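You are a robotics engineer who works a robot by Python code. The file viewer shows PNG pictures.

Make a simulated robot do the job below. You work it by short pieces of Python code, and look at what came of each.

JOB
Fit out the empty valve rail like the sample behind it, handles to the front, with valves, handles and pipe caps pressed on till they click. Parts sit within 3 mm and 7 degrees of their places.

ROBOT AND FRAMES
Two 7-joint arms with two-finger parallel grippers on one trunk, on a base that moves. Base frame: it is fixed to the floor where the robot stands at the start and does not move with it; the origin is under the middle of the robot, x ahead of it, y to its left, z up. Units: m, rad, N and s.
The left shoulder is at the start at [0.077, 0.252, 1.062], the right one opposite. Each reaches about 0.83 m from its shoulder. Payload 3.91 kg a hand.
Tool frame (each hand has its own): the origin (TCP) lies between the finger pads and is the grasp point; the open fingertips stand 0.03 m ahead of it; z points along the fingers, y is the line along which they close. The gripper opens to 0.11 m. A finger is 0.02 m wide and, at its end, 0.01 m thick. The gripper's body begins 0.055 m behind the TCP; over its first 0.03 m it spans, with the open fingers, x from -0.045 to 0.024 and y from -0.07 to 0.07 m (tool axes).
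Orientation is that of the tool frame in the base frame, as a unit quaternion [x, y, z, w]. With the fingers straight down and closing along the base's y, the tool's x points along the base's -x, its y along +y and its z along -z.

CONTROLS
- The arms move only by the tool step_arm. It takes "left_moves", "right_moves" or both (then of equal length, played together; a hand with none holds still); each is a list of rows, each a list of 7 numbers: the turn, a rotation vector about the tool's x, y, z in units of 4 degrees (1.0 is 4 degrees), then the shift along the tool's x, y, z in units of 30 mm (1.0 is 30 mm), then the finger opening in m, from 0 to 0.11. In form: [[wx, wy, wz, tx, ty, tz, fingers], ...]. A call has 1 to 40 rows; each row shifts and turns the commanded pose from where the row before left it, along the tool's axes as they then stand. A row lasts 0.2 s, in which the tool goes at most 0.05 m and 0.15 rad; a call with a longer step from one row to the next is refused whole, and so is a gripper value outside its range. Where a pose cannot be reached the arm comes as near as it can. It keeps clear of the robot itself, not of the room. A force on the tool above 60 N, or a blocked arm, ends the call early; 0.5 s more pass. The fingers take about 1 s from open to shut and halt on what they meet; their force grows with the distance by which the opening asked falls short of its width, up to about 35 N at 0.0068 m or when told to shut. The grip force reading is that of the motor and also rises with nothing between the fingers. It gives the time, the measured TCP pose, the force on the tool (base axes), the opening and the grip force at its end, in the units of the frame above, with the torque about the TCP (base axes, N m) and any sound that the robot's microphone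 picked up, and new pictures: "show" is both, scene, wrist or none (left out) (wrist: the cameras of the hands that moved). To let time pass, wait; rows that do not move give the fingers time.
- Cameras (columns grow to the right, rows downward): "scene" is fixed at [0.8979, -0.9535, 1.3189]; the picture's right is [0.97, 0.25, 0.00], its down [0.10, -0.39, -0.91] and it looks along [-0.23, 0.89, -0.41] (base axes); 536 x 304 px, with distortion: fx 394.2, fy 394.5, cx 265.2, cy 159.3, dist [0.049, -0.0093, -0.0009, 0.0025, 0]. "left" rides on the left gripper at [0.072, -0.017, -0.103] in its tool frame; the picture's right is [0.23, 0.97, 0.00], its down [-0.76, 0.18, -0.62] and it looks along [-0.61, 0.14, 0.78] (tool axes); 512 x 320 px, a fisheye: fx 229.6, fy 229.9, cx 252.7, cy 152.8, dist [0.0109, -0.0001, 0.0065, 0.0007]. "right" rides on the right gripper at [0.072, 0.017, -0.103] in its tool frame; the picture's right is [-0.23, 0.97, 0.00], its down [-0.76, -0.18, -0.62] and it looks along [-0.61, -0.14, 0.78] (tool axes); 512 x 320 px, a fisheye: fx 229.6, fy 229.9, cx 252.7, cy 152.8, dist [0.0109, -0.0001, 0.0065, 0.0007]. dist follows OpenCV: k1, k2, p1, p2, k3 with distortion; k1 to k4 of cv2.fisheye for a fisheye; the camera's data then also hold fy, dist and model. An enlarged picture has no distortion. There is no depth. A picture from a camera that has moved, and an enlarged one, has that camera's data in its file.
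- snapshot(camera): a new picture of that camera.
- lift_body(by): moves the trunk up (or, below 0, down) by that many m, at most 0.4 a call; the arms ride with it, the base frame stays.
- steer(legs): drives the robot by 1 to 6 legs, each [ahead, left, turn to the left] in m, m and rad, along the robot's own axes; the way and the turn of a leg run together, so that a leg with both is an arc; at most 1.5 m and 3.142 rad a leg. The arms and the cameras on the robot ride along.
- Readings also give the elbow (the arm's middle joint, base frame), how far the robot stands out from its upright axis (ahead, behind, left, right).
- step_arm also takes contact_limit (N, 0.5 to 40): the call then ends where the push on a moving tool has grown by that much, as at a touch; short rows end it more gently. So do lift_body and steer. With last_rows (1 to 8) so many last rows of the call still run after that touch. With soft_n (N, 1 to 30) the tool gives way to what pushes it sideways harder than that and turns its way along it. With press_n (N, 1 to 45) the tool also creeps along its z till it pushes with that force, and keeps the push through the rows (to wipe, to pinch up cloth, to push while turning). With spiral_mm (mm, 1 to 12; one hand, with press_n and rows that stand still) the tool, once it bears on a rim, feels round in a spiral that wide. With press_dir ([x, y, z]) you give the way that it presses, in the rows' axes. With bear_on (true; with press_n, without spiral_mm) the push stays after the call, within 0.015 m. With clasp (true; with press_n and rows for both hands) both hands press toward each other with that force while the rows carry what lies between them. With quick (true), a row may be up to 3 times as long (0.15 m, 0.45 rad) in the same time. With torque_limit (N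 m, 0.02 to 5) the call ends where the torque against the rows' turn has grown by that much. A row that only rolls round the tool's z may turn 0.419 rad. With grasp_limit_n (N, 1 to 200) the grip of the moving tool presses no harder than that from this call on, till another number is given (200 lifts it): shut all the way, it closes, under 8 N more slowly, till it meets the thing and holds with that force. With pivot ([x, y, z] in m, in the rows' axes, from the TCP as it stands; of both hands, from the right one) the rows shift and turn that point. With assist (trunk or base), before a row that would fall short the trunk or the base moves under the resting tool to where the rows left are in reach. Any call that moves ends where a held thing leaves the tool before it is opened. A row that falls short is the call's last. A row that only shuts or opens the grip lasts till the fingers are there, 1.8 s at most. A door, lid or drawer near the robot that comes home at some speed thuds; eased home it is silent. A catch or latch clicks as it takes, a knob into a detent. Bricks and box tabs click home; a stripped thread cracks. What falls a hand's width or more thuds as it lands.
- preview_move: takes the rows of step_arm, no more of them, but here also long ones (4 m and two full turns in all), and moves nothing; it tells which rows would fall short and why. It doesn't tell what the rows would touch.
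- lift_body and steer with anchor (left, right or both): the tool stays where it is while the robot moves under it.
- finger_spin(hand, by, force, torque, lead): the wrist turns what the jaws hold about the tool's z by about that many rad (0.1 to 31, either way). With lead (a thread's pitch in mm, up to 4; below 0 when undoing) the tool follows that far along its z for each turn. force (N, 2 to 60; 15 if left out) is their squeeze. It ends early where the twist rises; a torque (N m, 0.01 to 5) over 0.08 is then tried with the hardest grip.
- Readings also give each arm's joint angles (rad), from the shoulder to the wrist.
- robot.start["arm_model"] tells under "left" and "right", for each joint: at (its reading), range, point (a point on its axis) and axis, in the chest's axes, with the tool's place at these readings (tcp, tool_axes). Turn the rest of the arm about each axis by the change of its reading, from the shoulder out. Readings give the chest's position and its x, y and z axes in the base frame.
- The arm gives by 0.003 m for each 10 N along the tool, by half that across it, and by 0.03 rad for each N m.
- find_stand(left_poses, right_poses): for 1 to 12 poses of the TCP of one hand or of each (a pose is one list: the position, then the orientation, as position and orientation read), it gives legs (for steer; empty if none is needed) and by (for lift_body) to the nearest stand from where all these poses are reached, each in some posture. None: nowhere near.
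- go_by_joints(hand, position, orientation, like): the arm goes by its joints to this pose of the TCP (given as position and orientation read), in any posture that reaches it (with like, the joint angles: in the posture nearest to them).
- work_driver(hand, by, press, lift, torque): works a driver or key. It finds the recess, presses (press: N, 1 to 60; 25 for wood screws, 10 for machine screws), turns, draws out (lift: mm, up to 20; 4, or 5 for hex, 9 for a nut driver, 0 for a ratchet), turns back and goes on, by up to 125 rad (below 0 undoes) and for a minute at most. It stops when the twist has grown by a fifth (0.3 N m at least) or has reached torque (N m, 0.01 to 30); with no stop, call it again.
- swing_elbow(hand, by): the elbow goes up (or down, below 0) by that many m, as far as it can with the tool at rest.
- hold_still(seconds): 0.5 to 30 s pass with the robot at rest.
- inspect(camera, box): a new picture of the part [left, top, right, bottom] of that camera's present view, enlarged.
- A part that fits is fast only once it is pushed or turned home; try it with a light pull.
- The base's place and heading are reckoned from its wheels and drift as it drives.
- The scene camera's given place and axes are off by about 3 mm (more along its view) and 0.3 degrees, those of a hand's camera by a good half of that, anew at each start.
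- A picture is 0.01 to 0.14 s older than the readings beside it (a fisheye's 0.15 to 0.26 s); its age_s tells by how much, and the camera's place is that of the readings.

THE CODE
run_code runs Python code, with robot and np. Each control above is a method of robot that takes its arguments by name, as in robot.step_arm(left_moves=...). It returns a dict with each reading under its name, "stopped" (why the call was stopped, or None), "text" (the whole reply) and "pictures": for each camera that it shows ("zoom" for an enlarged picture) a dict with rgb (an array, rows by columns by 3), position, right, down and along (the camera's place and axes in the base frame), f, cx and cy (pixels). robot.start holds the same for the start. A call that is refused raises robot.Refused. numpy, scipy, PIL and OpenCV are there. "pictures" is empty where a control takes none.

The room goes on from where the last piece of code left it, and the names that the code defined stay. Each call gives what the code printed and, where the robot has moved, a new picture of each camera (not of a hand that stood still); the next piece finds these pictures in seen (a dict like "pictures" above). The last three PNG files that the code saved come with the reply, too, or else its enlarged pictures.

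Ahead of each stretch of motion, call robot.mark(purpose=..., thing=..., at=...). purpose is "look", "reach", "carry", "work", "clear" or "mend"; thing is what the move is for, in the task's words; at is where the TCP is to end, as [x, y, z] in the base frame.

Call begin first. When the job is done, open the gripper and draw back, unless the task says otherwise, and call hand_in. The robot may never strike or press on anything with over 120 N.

Request:
begin()

```text
The code runs in /workdir/runs/start0.
t: 0.0
left_position: [0.3612, 0.061, 1.1851]
left_orientation: [0.0, 1.0, -0.001, 0.001]
left_contact_force: [0.5, 0.6, 0.1]
left_moment: [-0.01, -0.02, -0.01]
left_finger_gap: 0.11
left_grip_force: 0.0
left_joint angles: [2.635, 0.326, -1.148, 1.719, -0.955, 2.011, -1.499]
left_elbow: [0.3567, 0.3322, 1.228]
right_position: [0.3752, -0.215, 1.0914]
right_orientation: [0.0, 1.0, -0.001, 0.0]
right_contact_force: [-0.2, 0.2, -0.4]
right_moment: [-0.01, -0.03, -0.03]
right_finger_gap: 0.1099
right_grip_force: 0.2
right_joint angles: [2.393, 0.834, -1.119, 2.1, -1.054, 2.011, -1.717]
right_elbow: [0.3093, -0.4789, 1.1376]
trunk travel left (down, up): [-0.325, 0.189]
robot x, y, heading: [0.0024, 0.0019, 0.0]
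stands out: [0.436, 0.311, 0.402, 0.554]
chest position: [0.0596, 0.0005, 1.0724]
chest axes: [[0.8457, 0.0, -0.5337], [0.0, 1.0, 0.0], [0.5337, 0.0, 0.8457]]
at 0 s; pictures: scene, right, left
```

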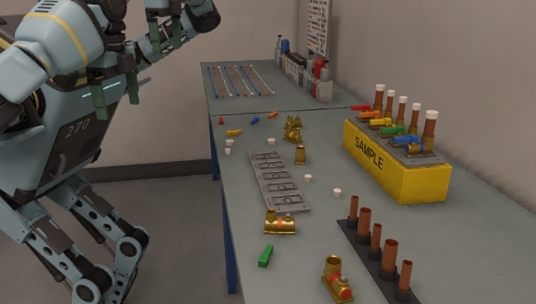

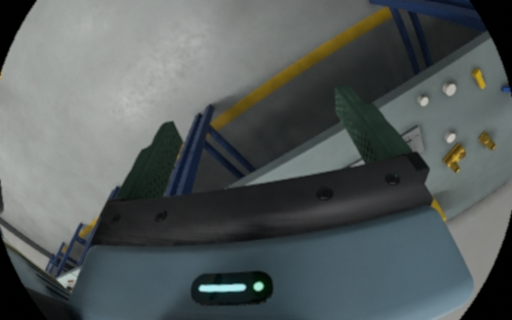

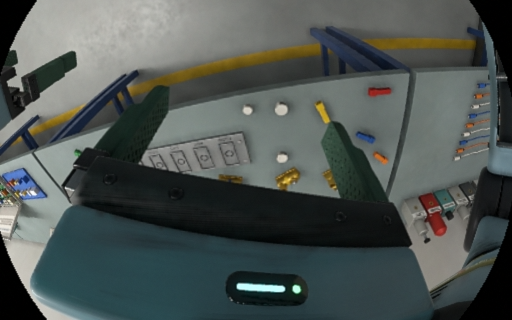

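```python
from PIL import Image
import cv2, json
s=robot.start
print(s.keys())
for k,v in s.items():
    if k not in('pictures','text'): print(k,v)
for c,p in s['pictures'].items():
    print(c,{k:v for k,v in p.items() if k!='rgb'})
def save(p,name,scale=1):
    im=Image.fromarray(np.asarray(p['rgb']).astype(np.uint8))
    if scale!=1: im=im.resize((int(im.width*scale),int(im.height*scale)),Image.LANCZOS)
    im.save(name)
z1=robot.inspect(camera='scene',box=[330,70,470,210])
z2=robot.inspect(camera='scene',box=[200,100,340,230])
z3=robot.inspect(camera='scene',box=[240,180,440,304])
for z in (z1,z2,z3):
    p=z['pictures']['zoom']; print(p['rgb'].shape,{k:v for k,v in p.items() if k!='rgb'})
```

```text
dict_keys(['stopped', 'text', 't', 'left_position', 'left_orientation', 'left_contact_force', 'left_moment', 'left_finger_gap', 'left_grip_force', 'left_joint angles', 'left_elbow', 'right_position', 'right_orientation', 'right_contact_force', 'right_moment', 'right_finger_gap', 'right_grip_force', 'right_joint angles', 'right_elbow', 'trunk travel left (down, up)', 'robot x, y, heading', 'stands out', 'chest position', 'chest axes', 'pictures', 'arm_model'])
stopped None
t 0.0
left_position [0.3612, 0.061, 1.1851]
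left_orientation [0.0, 1.0, -0.001, 0.001]
left_contact_force [0.5, 0.6, 0.1]
left_moment [-0.01, -0.02, -0.01]
left_finger_gap 0.11
left_grip_force 0.0
left_joint angles [2.635, 0.326, -1.148, 1.719, -0.955, 2.011, -1.499]
left_elbow [0.3567, 0.3322, 1.228]
right_position [0.3752, -0.215, 1.0914]
right_orientation [0.0, 1.0, -0.001, 0.0]
right_contact_force [-0.2, 0.2, -0.4]
right_moment [-0.01, -0.03, -0.03]
right_finger_gap 0.1099
right_grip_force 0.2
right_joint angles [2.393, 0.834, -1.119, 2.1, -1.054, 2.011, -1.717]
right_elbow [0.3093, -0.4789, 1.1376]
trunk travel left (down, up) [-0.325, 0.189]
robot x, y, heading [0.0024, 0.0019, 0.0]
stands out [0.436, 0.311, 0.402, 0.554]
chest position [0.0596, 0.0005, 1.0724]
chest axes [[0.8457, 0.0, -0.5337], [0.0, 1.0, 0.0], [0.5337, 0.0, 0.8457]]
arm_model {'left': {'at': [2.63457, 0.3255, -1.14895, 1.71932, -0.95417, 2.00992, -1.49941], 'range': [[-1.15192, 2.96706], [-0.40143, 2.56563], [-2.56563, 2.56563], [0.03491, 2.51327], [-2.86234, 2.86234], [-2.00713, 2.00713], [-3.00197, 3.00197]], 'point': [[0.02, 0.182, 0.0], [0.02, 0.252, 0.0], [0.0659, 0.2839, 0.0827], [0.1666, 0.3325, 0.2893], [0.1516, 0.2495, 0.3479], [0.0927, 0.061, 0.4161], [0.1221, 0.0609, 0.3696]], 'axis': [[0.0, -1.0, 0.0], [-0.8742, 0.0, 0.4855], [-0.46, -0.3199, -0.8283], [0.8612, -0.3879, -0.3285], [0.282, 0.9022, -0.3263], [0.8431, -0.0707, 0.5331], [-0.5344, 0.0015, 0.8452]], 'slides': [False, False, False, False, False, False, False], 'tcp': [0.1942, 0.0607, 0.2555], 'tool_axes': [[-0.8452, -0.0007, -0.5344], [0.0002, 1.0, -0.0016], [0.5344, -0.0015, -0.8452]]}, 'right': {'at': [2.39267, 0.83427, -1.11893, 2.09928, -1.05383, 2.00992, -1.71775], 'range': [[-1.15192, 2.96706], [-0.40143, 2.56563], [-2.56563, 2.56563], [0.03491, 2.51327], [-2.86234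, 2.86234], [-2.00713, 2.00713], [-3.00197, 3.00197]], 'point': [[0.02, -0.182, 0.0], [0.02, -0.252, 0.0], [0.0657, -0.326, 0.0491], [0.1762, -0.4804, 0.1873], [0.1788, -0.4025, 0.2542], [0.1548, -0.2154, 0.3441], [0.1842, -0.2154, 0.2976]], 'axis': [[0.0, -1.0, 0.0], [0.7324, 0.0, -0.6809], [0.4574, -0.7408, 0.4919], [-0.8791, -0.2933, 0.3757], [-0.1148, 0.8954, 0.4303], [-0.8366, 0.1464, -0.5279], [0.5336, 0.0, -0.8457]], 'slides': [False, False, False, False, False, False, False], 'tcp': [0.2562, -0.2154, 0.1834], 'tool_axes': [[-0.8457, 0.0, -0.5336], [0.0, 1.0, 0.0], [0.5336, 0.0, -0.8457]]}}
scene {'position': array([ 0.8979, -0.9535,  1.3189]), 'right': array([0.9686, 0.2487, 0.    ]), 'down': array([ 0.101 , -0.3935, -0.9138]), 'along': array([-0.2273,  0.885 , -0.4062]), 'f': 394.2, 'cx': 265.2, 'cy': 159.3, 'fy': 394.5, 'dist': array([ 0.049 , -0.0093, -0.0009,  0.0025,  0.    ]), 'model': 'radial', 'age_s': 0.048}
right {'position': array([ 0.3024, -0.1982,  1.1952]), 'right': array([2.267e-01, 9.740e-01, 1.000e-04]), 'down': array([ 0.7616, -0.1774,  0.6233]), 'along': array([ 0.6071, -0.1412, -0.782 ]), 'f': 229.6, 'cx': 252.7, 'cy': 152.8, 'fy': 229.9, 'dist': array([ 0.0109, -0.0001,  0.0065,  0.0007]), 'model': 'fisheye', 'age_s': 0.251}
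left {'position': array([0.2873, 0.0433, 1.2883]), 'right': array([-0.2263,  0.9741, -0.0016]), 'down': array([0.7613, 0.1778, 0.6235]), 'along': array([ 0.6077,  0.1399, -0.7818]), 'f': 229.6, 'cx': 252.7, 'cy': 152.8, 'fy': 229.9, 'dist': array([ 0.0109, -0.0001,  0.0065,  0.0007]), 'model': 'fisheye', 'age_s': 0.198}
(306, 536, 3) {'position': array([ 0.8979, -0.9535,  1.3189]), 'right': array([0.9686, 0.2487, 0.    ]), 'down': array([ 0.101 , -0.3935, -0.9138]), 'along': array([-0.2273,  0.885 , -0.4062]), 'f': 866.9, 'cx': -24.4, 'cy': 195.1, 'age_s': 0.048}
(306, 536, 3) {'position': array([ 0.8979, -0.9535,  1.3189]), 'right': array([0.9686, 0.2487, 0.    ]), 'down': array([ 0.101 , -0.3935, -0.9138]), 'along': array([-0.2273,  0.885 , -0.4062]), 'f': 930.7, 'cx': 256.8, 'cy': 139.6, 'age_s': 0.048}
(306, 536, 3) {'position': array([ 0.8979, -0.9535,  1.3189]), 'right': array([0.9686, 0.2487, 0.    ]), 'down': array([ 0.101 , -0.3935, -0.9138]), 'along': array([-0.2273,  0.885 , -0.4062]), 'f': 979.2, 'cx': 84.7, 'cy': -51.0, 'age_s': 0.048}
at 0 s; pictures: 002_zoom.png, 003_zoom.png, 004_zoom.png
```

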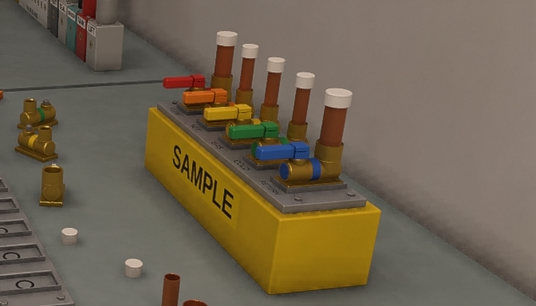

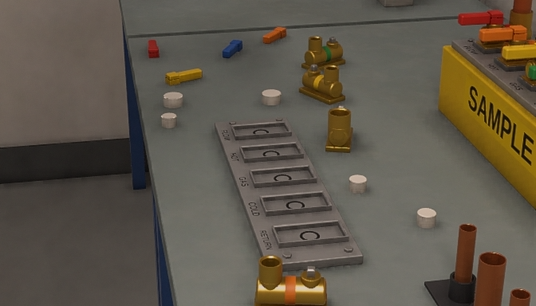

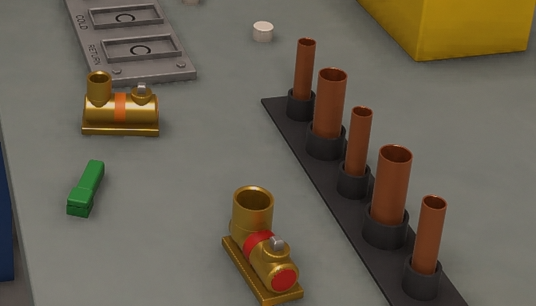

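```python
Z={}
def zoom(cam,box,name=None,scale=2):
    r=robot.inspect(camera=cam,box=list(box)); p=r['pictures']['zoom']
    if name:
        Z[name]=p; save(p,name+'.png',scale)
    return p
zoom('scene',[345,80,435,131],'s1')
zoom('scene',[365,110,455,161],'s2')
zoom('scene',[370,130,460,181],'s3')
```

```text
at 0 s; pictures: s1.png, s2.png, s3.png
```

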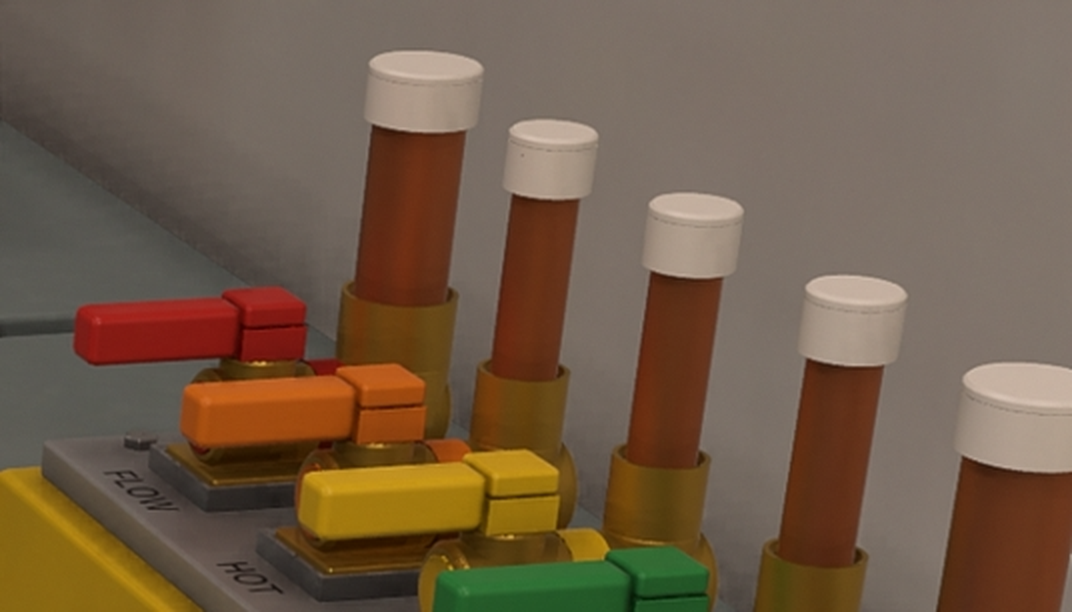

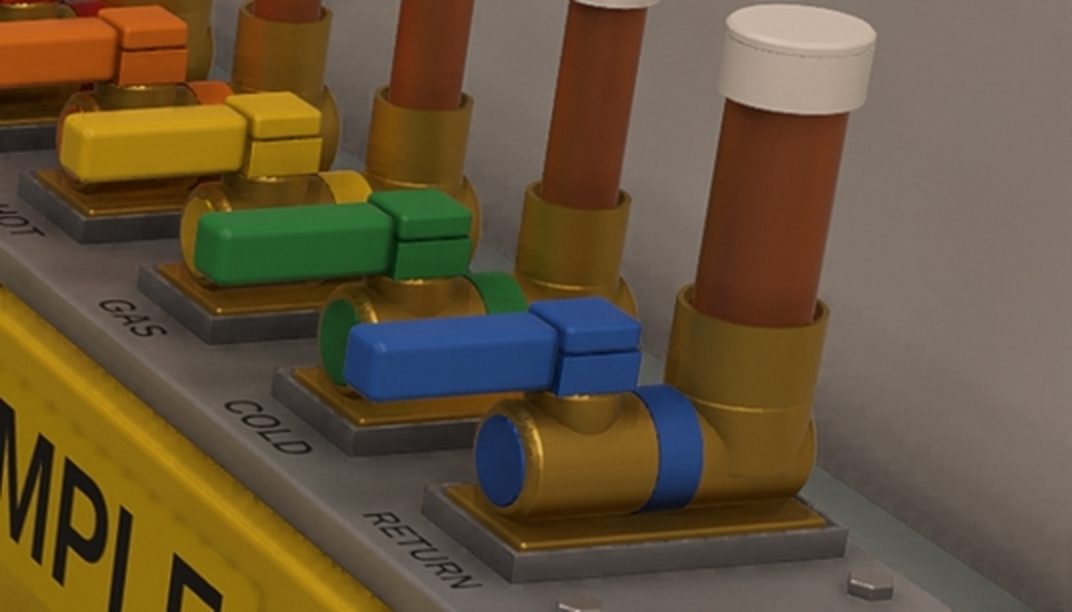

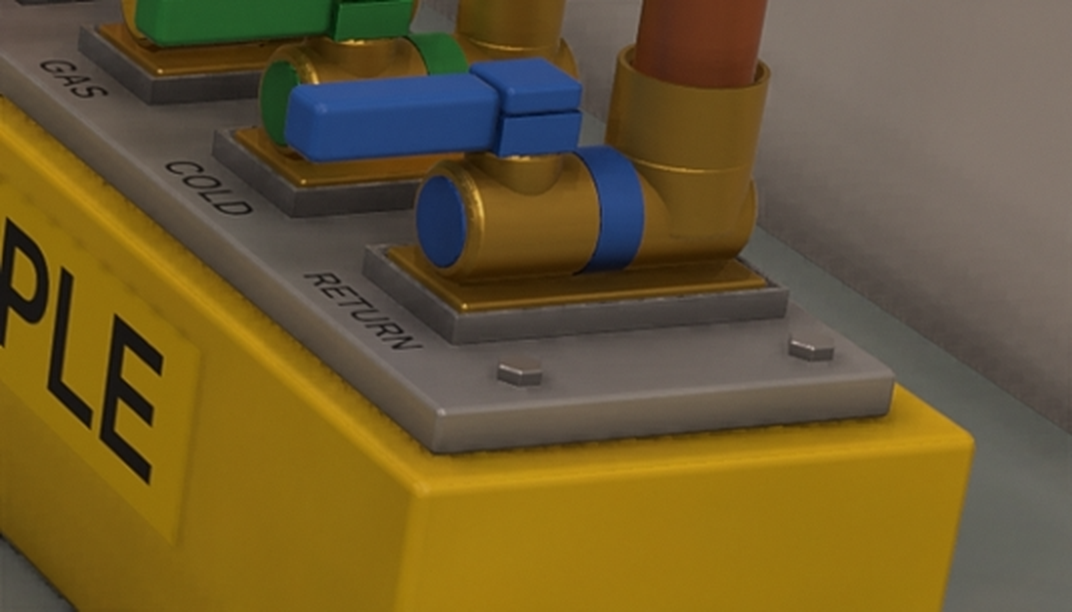

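```python
zoom('scene',[235,143,325,194],'r1')
zoom('scene',[240,175,345,235],'r2')
zoom('scene',[210,108,310,165],'r3')
```

```text
at 0 s; pictures: r1.png, r2.png, r3.png
```

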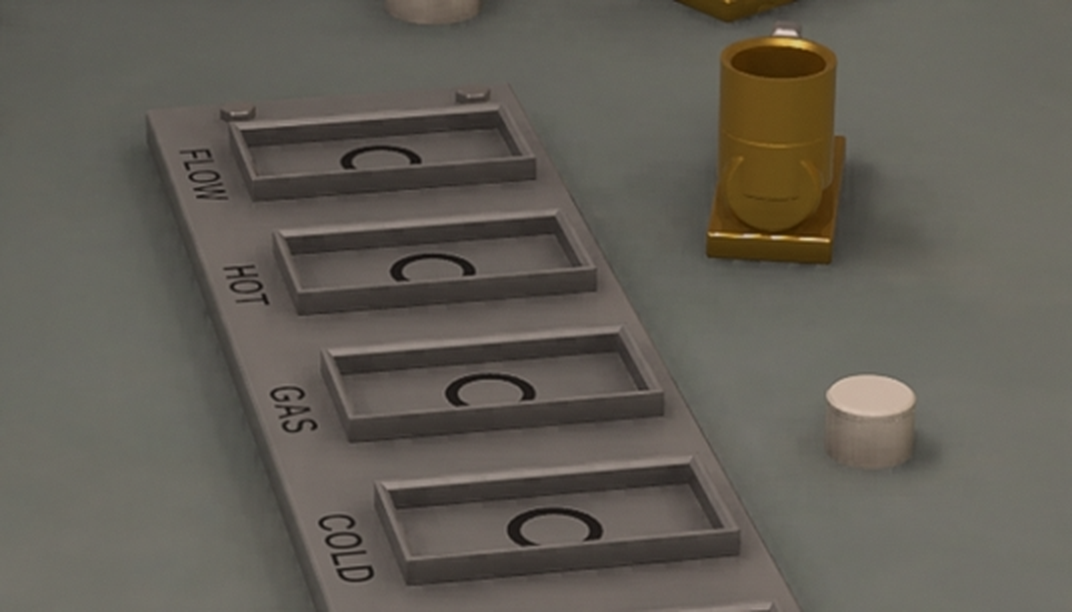

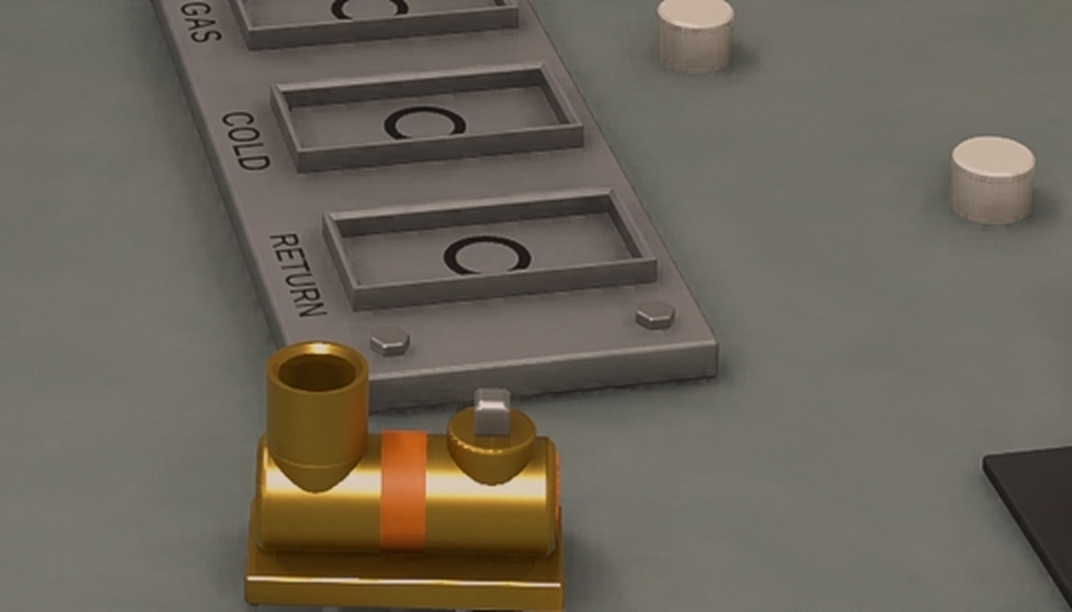

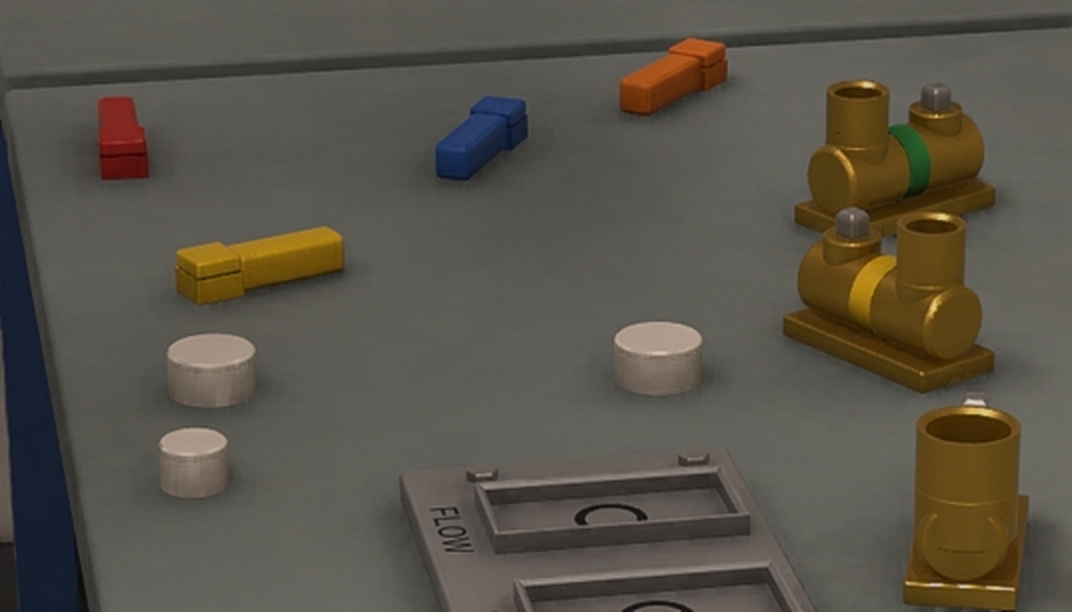

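```python
zoom('scene',[240,205,350,270],'r4')
zoom('scene',[290,245,390,302],'r5')
zoom('scene',[290,185,490,304],'r6')
```

```text
at 0 s; pictures: r4.png, r5.png, r6.png
```

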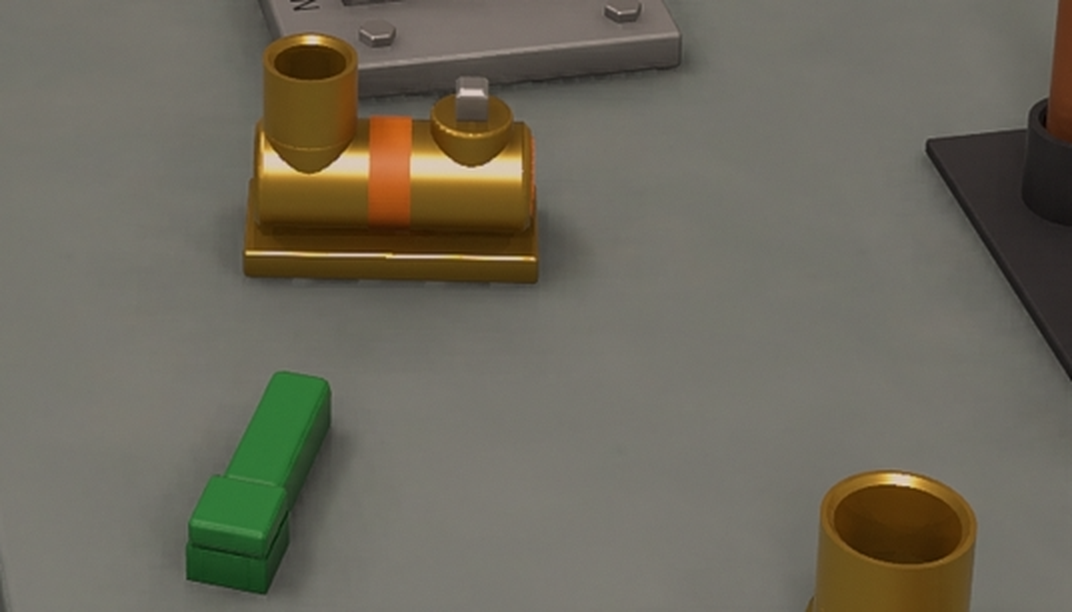

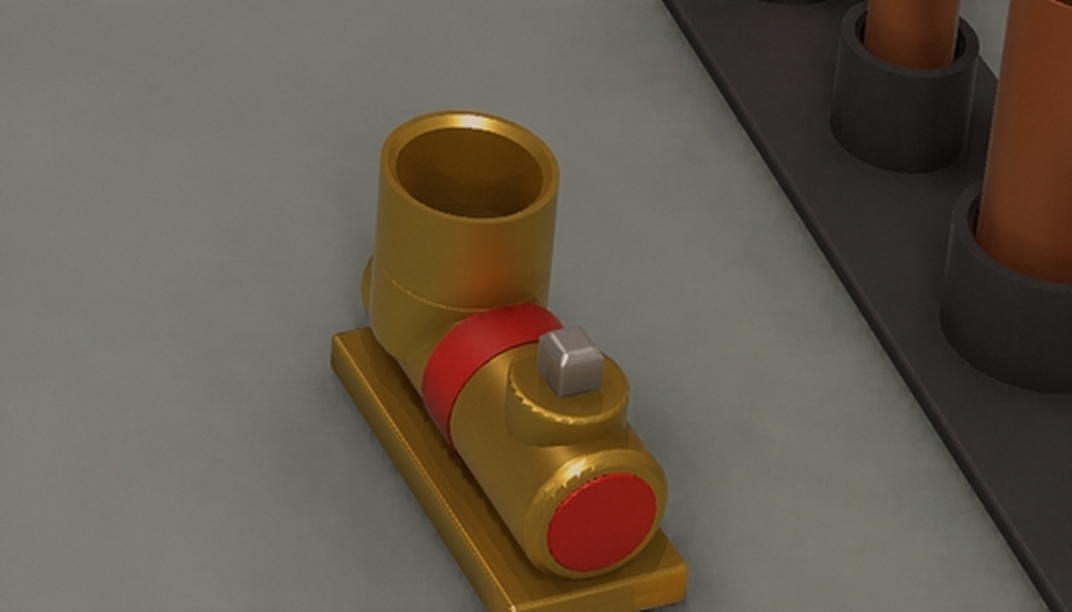

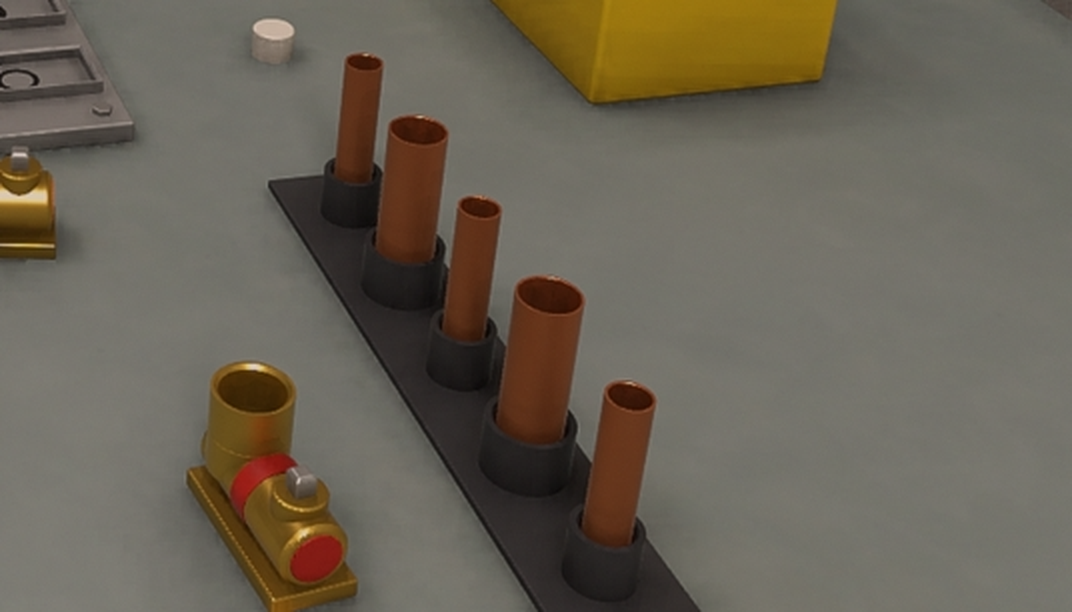

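```python
zoom('left',[130,80,290,190],'l1')
zoom('left',[260,70,420,200],'l2')
zoom('right',[400,60,512,190],'rr1')
```

```text
at 0 s; pictures: l1.png, l2.png, rr1.png
```

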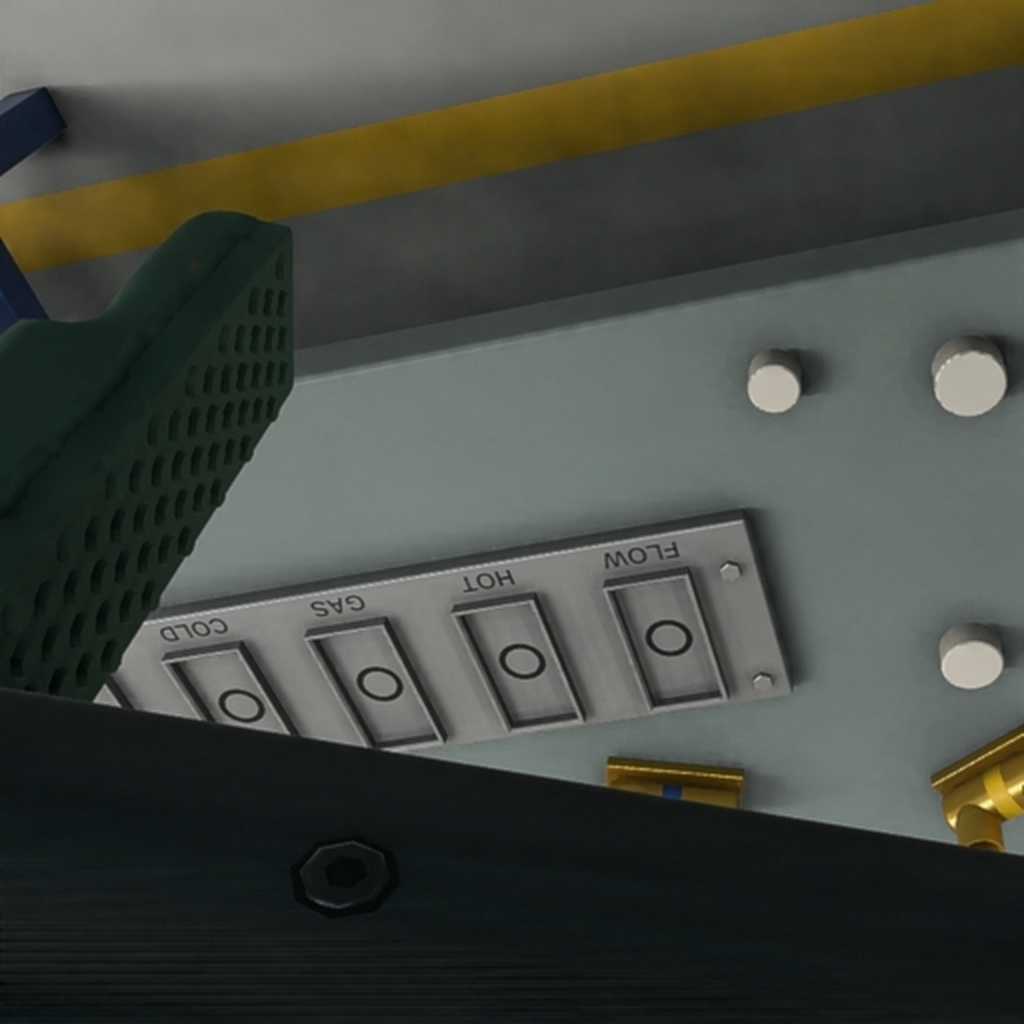

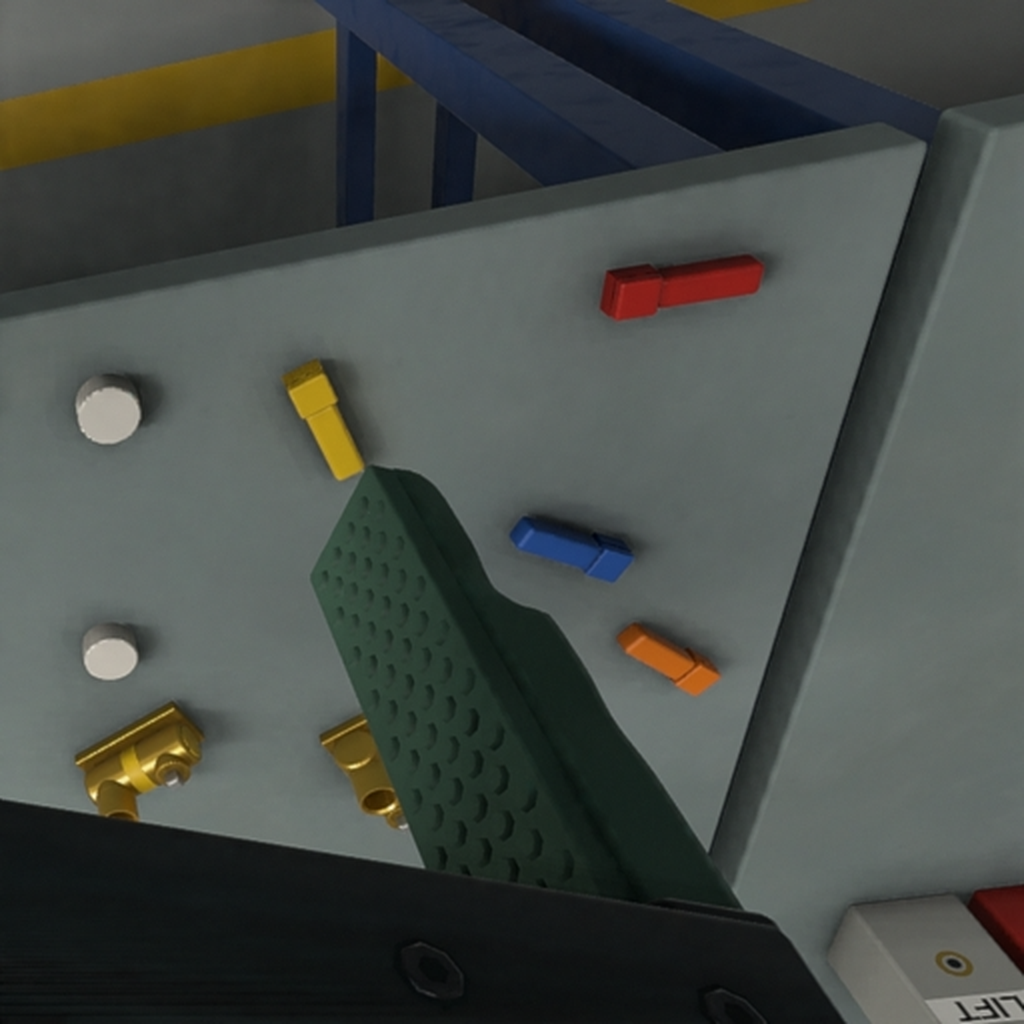

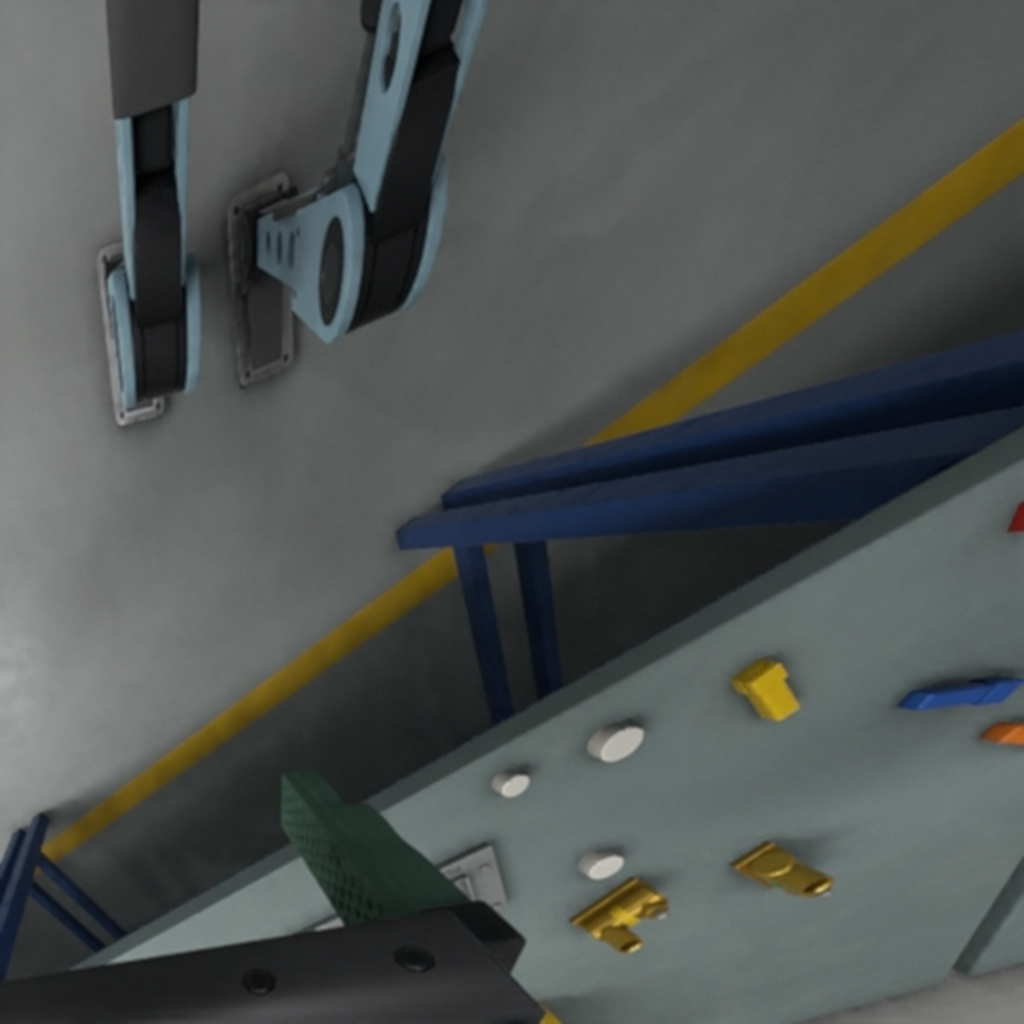

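```python
from scipy.spatial.transform import Rotation as Rot
np.set_printoptions(precision=4,suppress=True,linewidth=160)
def ray(p,u,v,sc=2):
    if isinstance(p,str): p=Z[p]
    u=(u+.5)/sc-.5; v=(v+.5)/sc-.5
    x=(u-p['cx'])/p['f']; y=(v-p['cy'])/p.get('fy',p['f'])
    if 'dist' in p:
        pts=np.array([[[x,y]]],float)
        if p['model']=='fisheye': x,y=cv2.fisheye.undistortPoints(pts,np.eye(3),np.array(p['dist'],float))[0,0]
        else: x,y=cv2.undistortPoints(pts,np.eye(3),np.array(p['dist'],float))[0,0]
    d=np.array(p['right'])*x+np.array(p['down'])*y+np.array(p['along'])
    return np.array(p['position'],float),d/np.linalg.norm(d)
def proj(p,X,sc=2):
    if isinstance(p,str): p=Z[p]
    X=np.atleast_2d(X)-np.array(p['position'])
    c=np.stack([X@p['right'],X@p['down'],X@p['along']],1)
    x=c[:,0]/c[:,2]; y=c[:,1]/c[:,2]
    if 'dist' in p:
        k=p['dist']
        if p['model']=='fisheye':
            r=np.hypot(c[:,0],c[:,1]); th=np.arctan2(r,c[:,2]); td=th*(1+k[0]*th**2+k[1]*th**4+k[2]*th**6+k[3]*th**8)
            x=c[:,0]/r*td; y=c[:,1]/r*td
        else:
            r2=x*x+y*y; g=1+k[0]*r2+k[1]*r2**2
            x,y=x*g+2*k[2]*x*y+k[3]*(r2+2*x*x), y*g+k[2]*(r2+2*y*y)+2*k[3]*x*y
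    u=x*p['f']+p['cx']; v=y*p.get('fy',p['f'])+p['cy']
    return np.stack([(u+.5)*sc-.5,(v+.5)*sc-.5],1)
def tri(*obs):
    A=np.zeros((3,3)); b=np.zeros(3); R=[ray(*o) for o in obs]
    for o,d in R:
        M=np.eye(3)-np.outer(d,d); A+=M; b+=M@o
    X=np.linalg.solve(A,b)
    return X,[round(1000*np.linalg.norm(np.cross(X-o,d)),1) for o,d in R]
def onz(p,u,v,z,sc=2):
    o,d=ray(p,u,v,sc); return o+d*(z-o[2])/d[2]
for n,o in dict(b1=[('l1',729,570),('r3',482,472)],b2=[('l1',763,681),('r3',693,457)],capS=[('l1',774,388),('r3',194,441)],capL=[('l1',970,382),('r3',211,350)],capL2=[('l1',971,661),('r3',658,338)],
  flow=[('l1',668,638),('r1',381,161)],hot=[('l1',522,661),('r1',433,270)],gas=[('l1',379,684),('r1',490,393)],cold=[('l1',241,706),('r1',555,529)],
  redhub=[('l2',634,293),('r3',123,146)],yhub=[('l2',313,397),('r3',209,254)],bhub=[('l2',611,562),('r3',499,105)],ohub=[('l2',699,679),('r3',698,46)],
  ystem=[('l2',175,778),('r3',852,213)],gsock=[('l2',378,800),('r3',857,90)],corner=[('l2',921,145),('r3',8,92)]).items():
    print(n,*tri(*o))
print({k:v for k,v in Z['l1'].items() if k!='rgb'})
```

```text
b1 [0.5977 0.085  0.861 ] [np.float64(2.2), np.float64(2.2)]
b2 [0.6521 0.1105 0.8609] [np.float64(2.0), np.float64(2.0)]
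capS [0.5132 0.0852 0.8619] [np.float64(2.1), np.float64(2.1)]
capL [0.4946 0.1537 0.8618] [np.float64(2.0), np.float64(2.0)]
capL2 [0.6212 0.1945 0.8617] [np.float64(2.7), np.float64(2.7)]
flow [0.6394 0.0668 0.8592] [np.float64(2.1), np.float64(2.1)]
hot [0.6664 0.0082 0.8591] [np.float64(2.3), np.float64(2.3)]
gas [ 0.6936 -0.051   0.8591] [np.float64(2.3), np.float64(2.3)]
cold [ 0.7207 -0.1097  0.8591] [np.float64(2.5), np.float64(2.5)]
redhub [0.399  0.339  0.8577] [np.float64(1.5), np.float64(1.5)]
yhub [0.4672 0.2328 0.8621] [np.float64(1.3), np.float64(1.3)]
bhub [0.5147 0.4015 0.8613] [np.float64(2.1), np.float64(2.1)]
ohub [0.5671 0.4834 0.8624] [np.float64(1.7), np.float64(1.7)]
ystem [0.6701 0.2418 0.8887] [np.float64(3.2), np.float64(3.2)]
gsock [0.6527 0.3416 0.8964] [np.float64(1.8), np.float64(1.8)]
corner [0.3266 0.4156 0.8477] [np.float64(1.0), np.float64(1.0)]
{'position': array([0.2873, 0.0433, 1.2883]), 'right': array([-0.2263,  0.9741, -0.0016]), 'down': array([0.7613, 0.1778, 0.6235]), 'along': array([ 0.6077,  0.1399, -0.7818]), 'f': 655.6, 'cx': 400.9, 'cy': 315.6, 'age_s': 0.198}
at 0 s; pictures: none, as the robot has not moved
```

```python
P0=np.array([0.6936,-0.051,0.0]); ang=np.radians(24.7)
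U=np.array([np.cos(ang),np.sin(ang),0]); V=np.array([-np.sin(ang),np.cos(ang),0]); EZ=np.array([0,0,1.])
def tb(X): X=np.asarray(X)-P0; return np.array([X@U,X@V,X[2]])
def show(n,X): print(n,X,'bench',tb(X))
# scene-only positions
zt=0.8495
for n,(p,u,v) in dict(railFL=('r1',148,142),railBR=('r2',718,376),
   orangeA=('r4',246,277),orangeB=('r4',537,282),redA=('r6',190,487),redB=('r6',355,592),redC=('r6',277,613),
   blueA=('r1',708,257),blueB=('r1',830,262),yA=('r3',784,336),yB=('r3',922,391),yC=('r3',993,370),gA=('r3',796,222),gC=('r3',995,203),
   ghA=('r4',187,578),ghB=('r4',265,592),capa=('r1',869,445),capb=('r2',991,201),standA=('r6',269,187),sampleA=('r6',594,102),sampleB=('r6',821,79),
   p1=('r6',351,205),p2=('r6',402,280),p3=('r6',459,364),p4=('r6',526,463),p5=('r6',600,570),edge1=('r3',8,92),edge2=('r3',92,611),edge3=('r4',3,560)).items():
    show(n,onz(p,u,v,zt))
show('robot',np.array([0,0,0.]))
for n,X in dict(capS=[0.5132,0.0852,0.8619],capL=[0.4946,0.1537,0.8618],capL2=[0.6212,0.1945,0.8617],red=[0.399,0.339,0.8577],y=[0.4672,0.2328,0.8621],b=[0.5147,0.4015,0.8613],o=[0.5671,0.4834,0.8624]).items(): show(n,np.array(X))
save(robot.start['pictures']['scene'],'sc.png',2.5)
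zoom('scene',[0,0,270,152],'rob')
```

```text
railFL [0.5748 0.089  0.8495] bench [-0.0495  0.1769  0.8495]
railBR [ 0.8059 -0.1875  0.8495] bench [ 0.045  -0.1709  0.8495]
orangeA [ 0.7272 -0.2977  0.8495] bench [-0.0726 -0.2382  0.8495]
orangeB [ 0.7888 -0.2838  0.8495] bench [-0.0108 -0.2513  0.8495]
redA [ 0.8568 -0.403   0.8495] bench [ 0.0012 -0.388   0.8495]
redB [ 0.9132 -0.4386  0.8495] bench [ 0.0375 -0.4439  0.8495]
redC [ 0.8901 -0.4537  0.8495] bench [ 0.0102 -0.448   0.8495]
blueA [0.7244 0.0557 0.8495] bench [0.0726 0.0841 0.8495]
blueB [0.7531 0.0601 0.8495] bench [0.1005 0.0761 0.8495]
yA [0.6518 0.242  0.8495] bench [0.0845 0.2836 0.8495]
yB [0.7013 0.2075 0.8495] bench [0.115  0.2317 0.8495]
yC [0.719  0.2297 0.8495] bench [0.1404 0.2444 0.8495]
gA [0.6338 0.3457 0.8495] bench [0.1114 0.3854 0.8495]
gC [0.6945 0.3809 0.8495] bench [0.1813 0.392  0.8495]
ghA [ 0.7413 -0.3974  0.8495] bench [-0.1014 -0.3347  0.8495]
ghB [ 0.7569 -0.3977  0.8495] bench [-0.0874 -0.3414  0.8495]
capa [ 0.7768 -0.0329  0.8495] bench [ 0.0832 -0.0183  0.8495]
capb [ 0.8573 -0.0925  0.8495] bench [ 0.1314 -0.1061  0.8495]
standA [ 0.8661 -0.2104  0.8495] bench [ 0.0901 -0.2169  0.8495]
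sampleA [ 1.0017 -0.1035  0.8495] bench [ 0.258  -0.1765  0.8495]
sampleB [ 1.1039 -0.0559  0.8495] bench [ 0.3708 -0.1759  0.8495]
p1 [ 0.9001 -0.2157  0.8495] bench [ 0.1188 -0.2359  0.8495]
p2 [ 0.9222 -0.2642  0.8495] bench [ 0.1186 -0.2893  0.8495]
p3 [ 0.9441 -0.3125  0.8495] bench [ 0.1183 -0.3422  0.8495]
p4 [ 0.9667 -0.3624  0.8495] bench [ 0.118  -0.397   0.8495]
p5 [ 0.9885 -0.4093  0.8495] bench [ 0.1182 -0.4487  0.8495]
edge1 [0.3289 0.4122 0.8495] bench [-0.1378  0.5732  0.8495]
edge2 [ 0.5166 -0.0017  0.8495] bench [-0.1403  0.1187  0.8495]
edge3 [ 0.7053 -0.4011  0.8495] bench [-0.1357 -0.323   0.8495]
robot [0. 0. 0.] bench [-0.6088  0.3362  0.    ]
capS [0.5132 0.0852 0.8619] bench [-0.107   0.1991  0.8619]
capL [0.4946 0.1537 0.8618] bench [-0.0953  0.2691  0.8618]
capL2 [0.6212 0.1945 0.8617] bench [0.0368 0.2533 0.8617]
red [0.399  0.339  0.8577] bench [-0.1047  0.4774  0.8577]
y [0.4672 0.2328 0.8621] bench [-0.0871  0.3524  0.8621]
b [0.5147 0.4015 0.8613] bench [0.0266 0.4859 0.8613]
o [0.5671 0.4834 0.8624] bench [0.1084 0.5384 0.8624]
at 0 s; pictures: sc.png, rob.png
```

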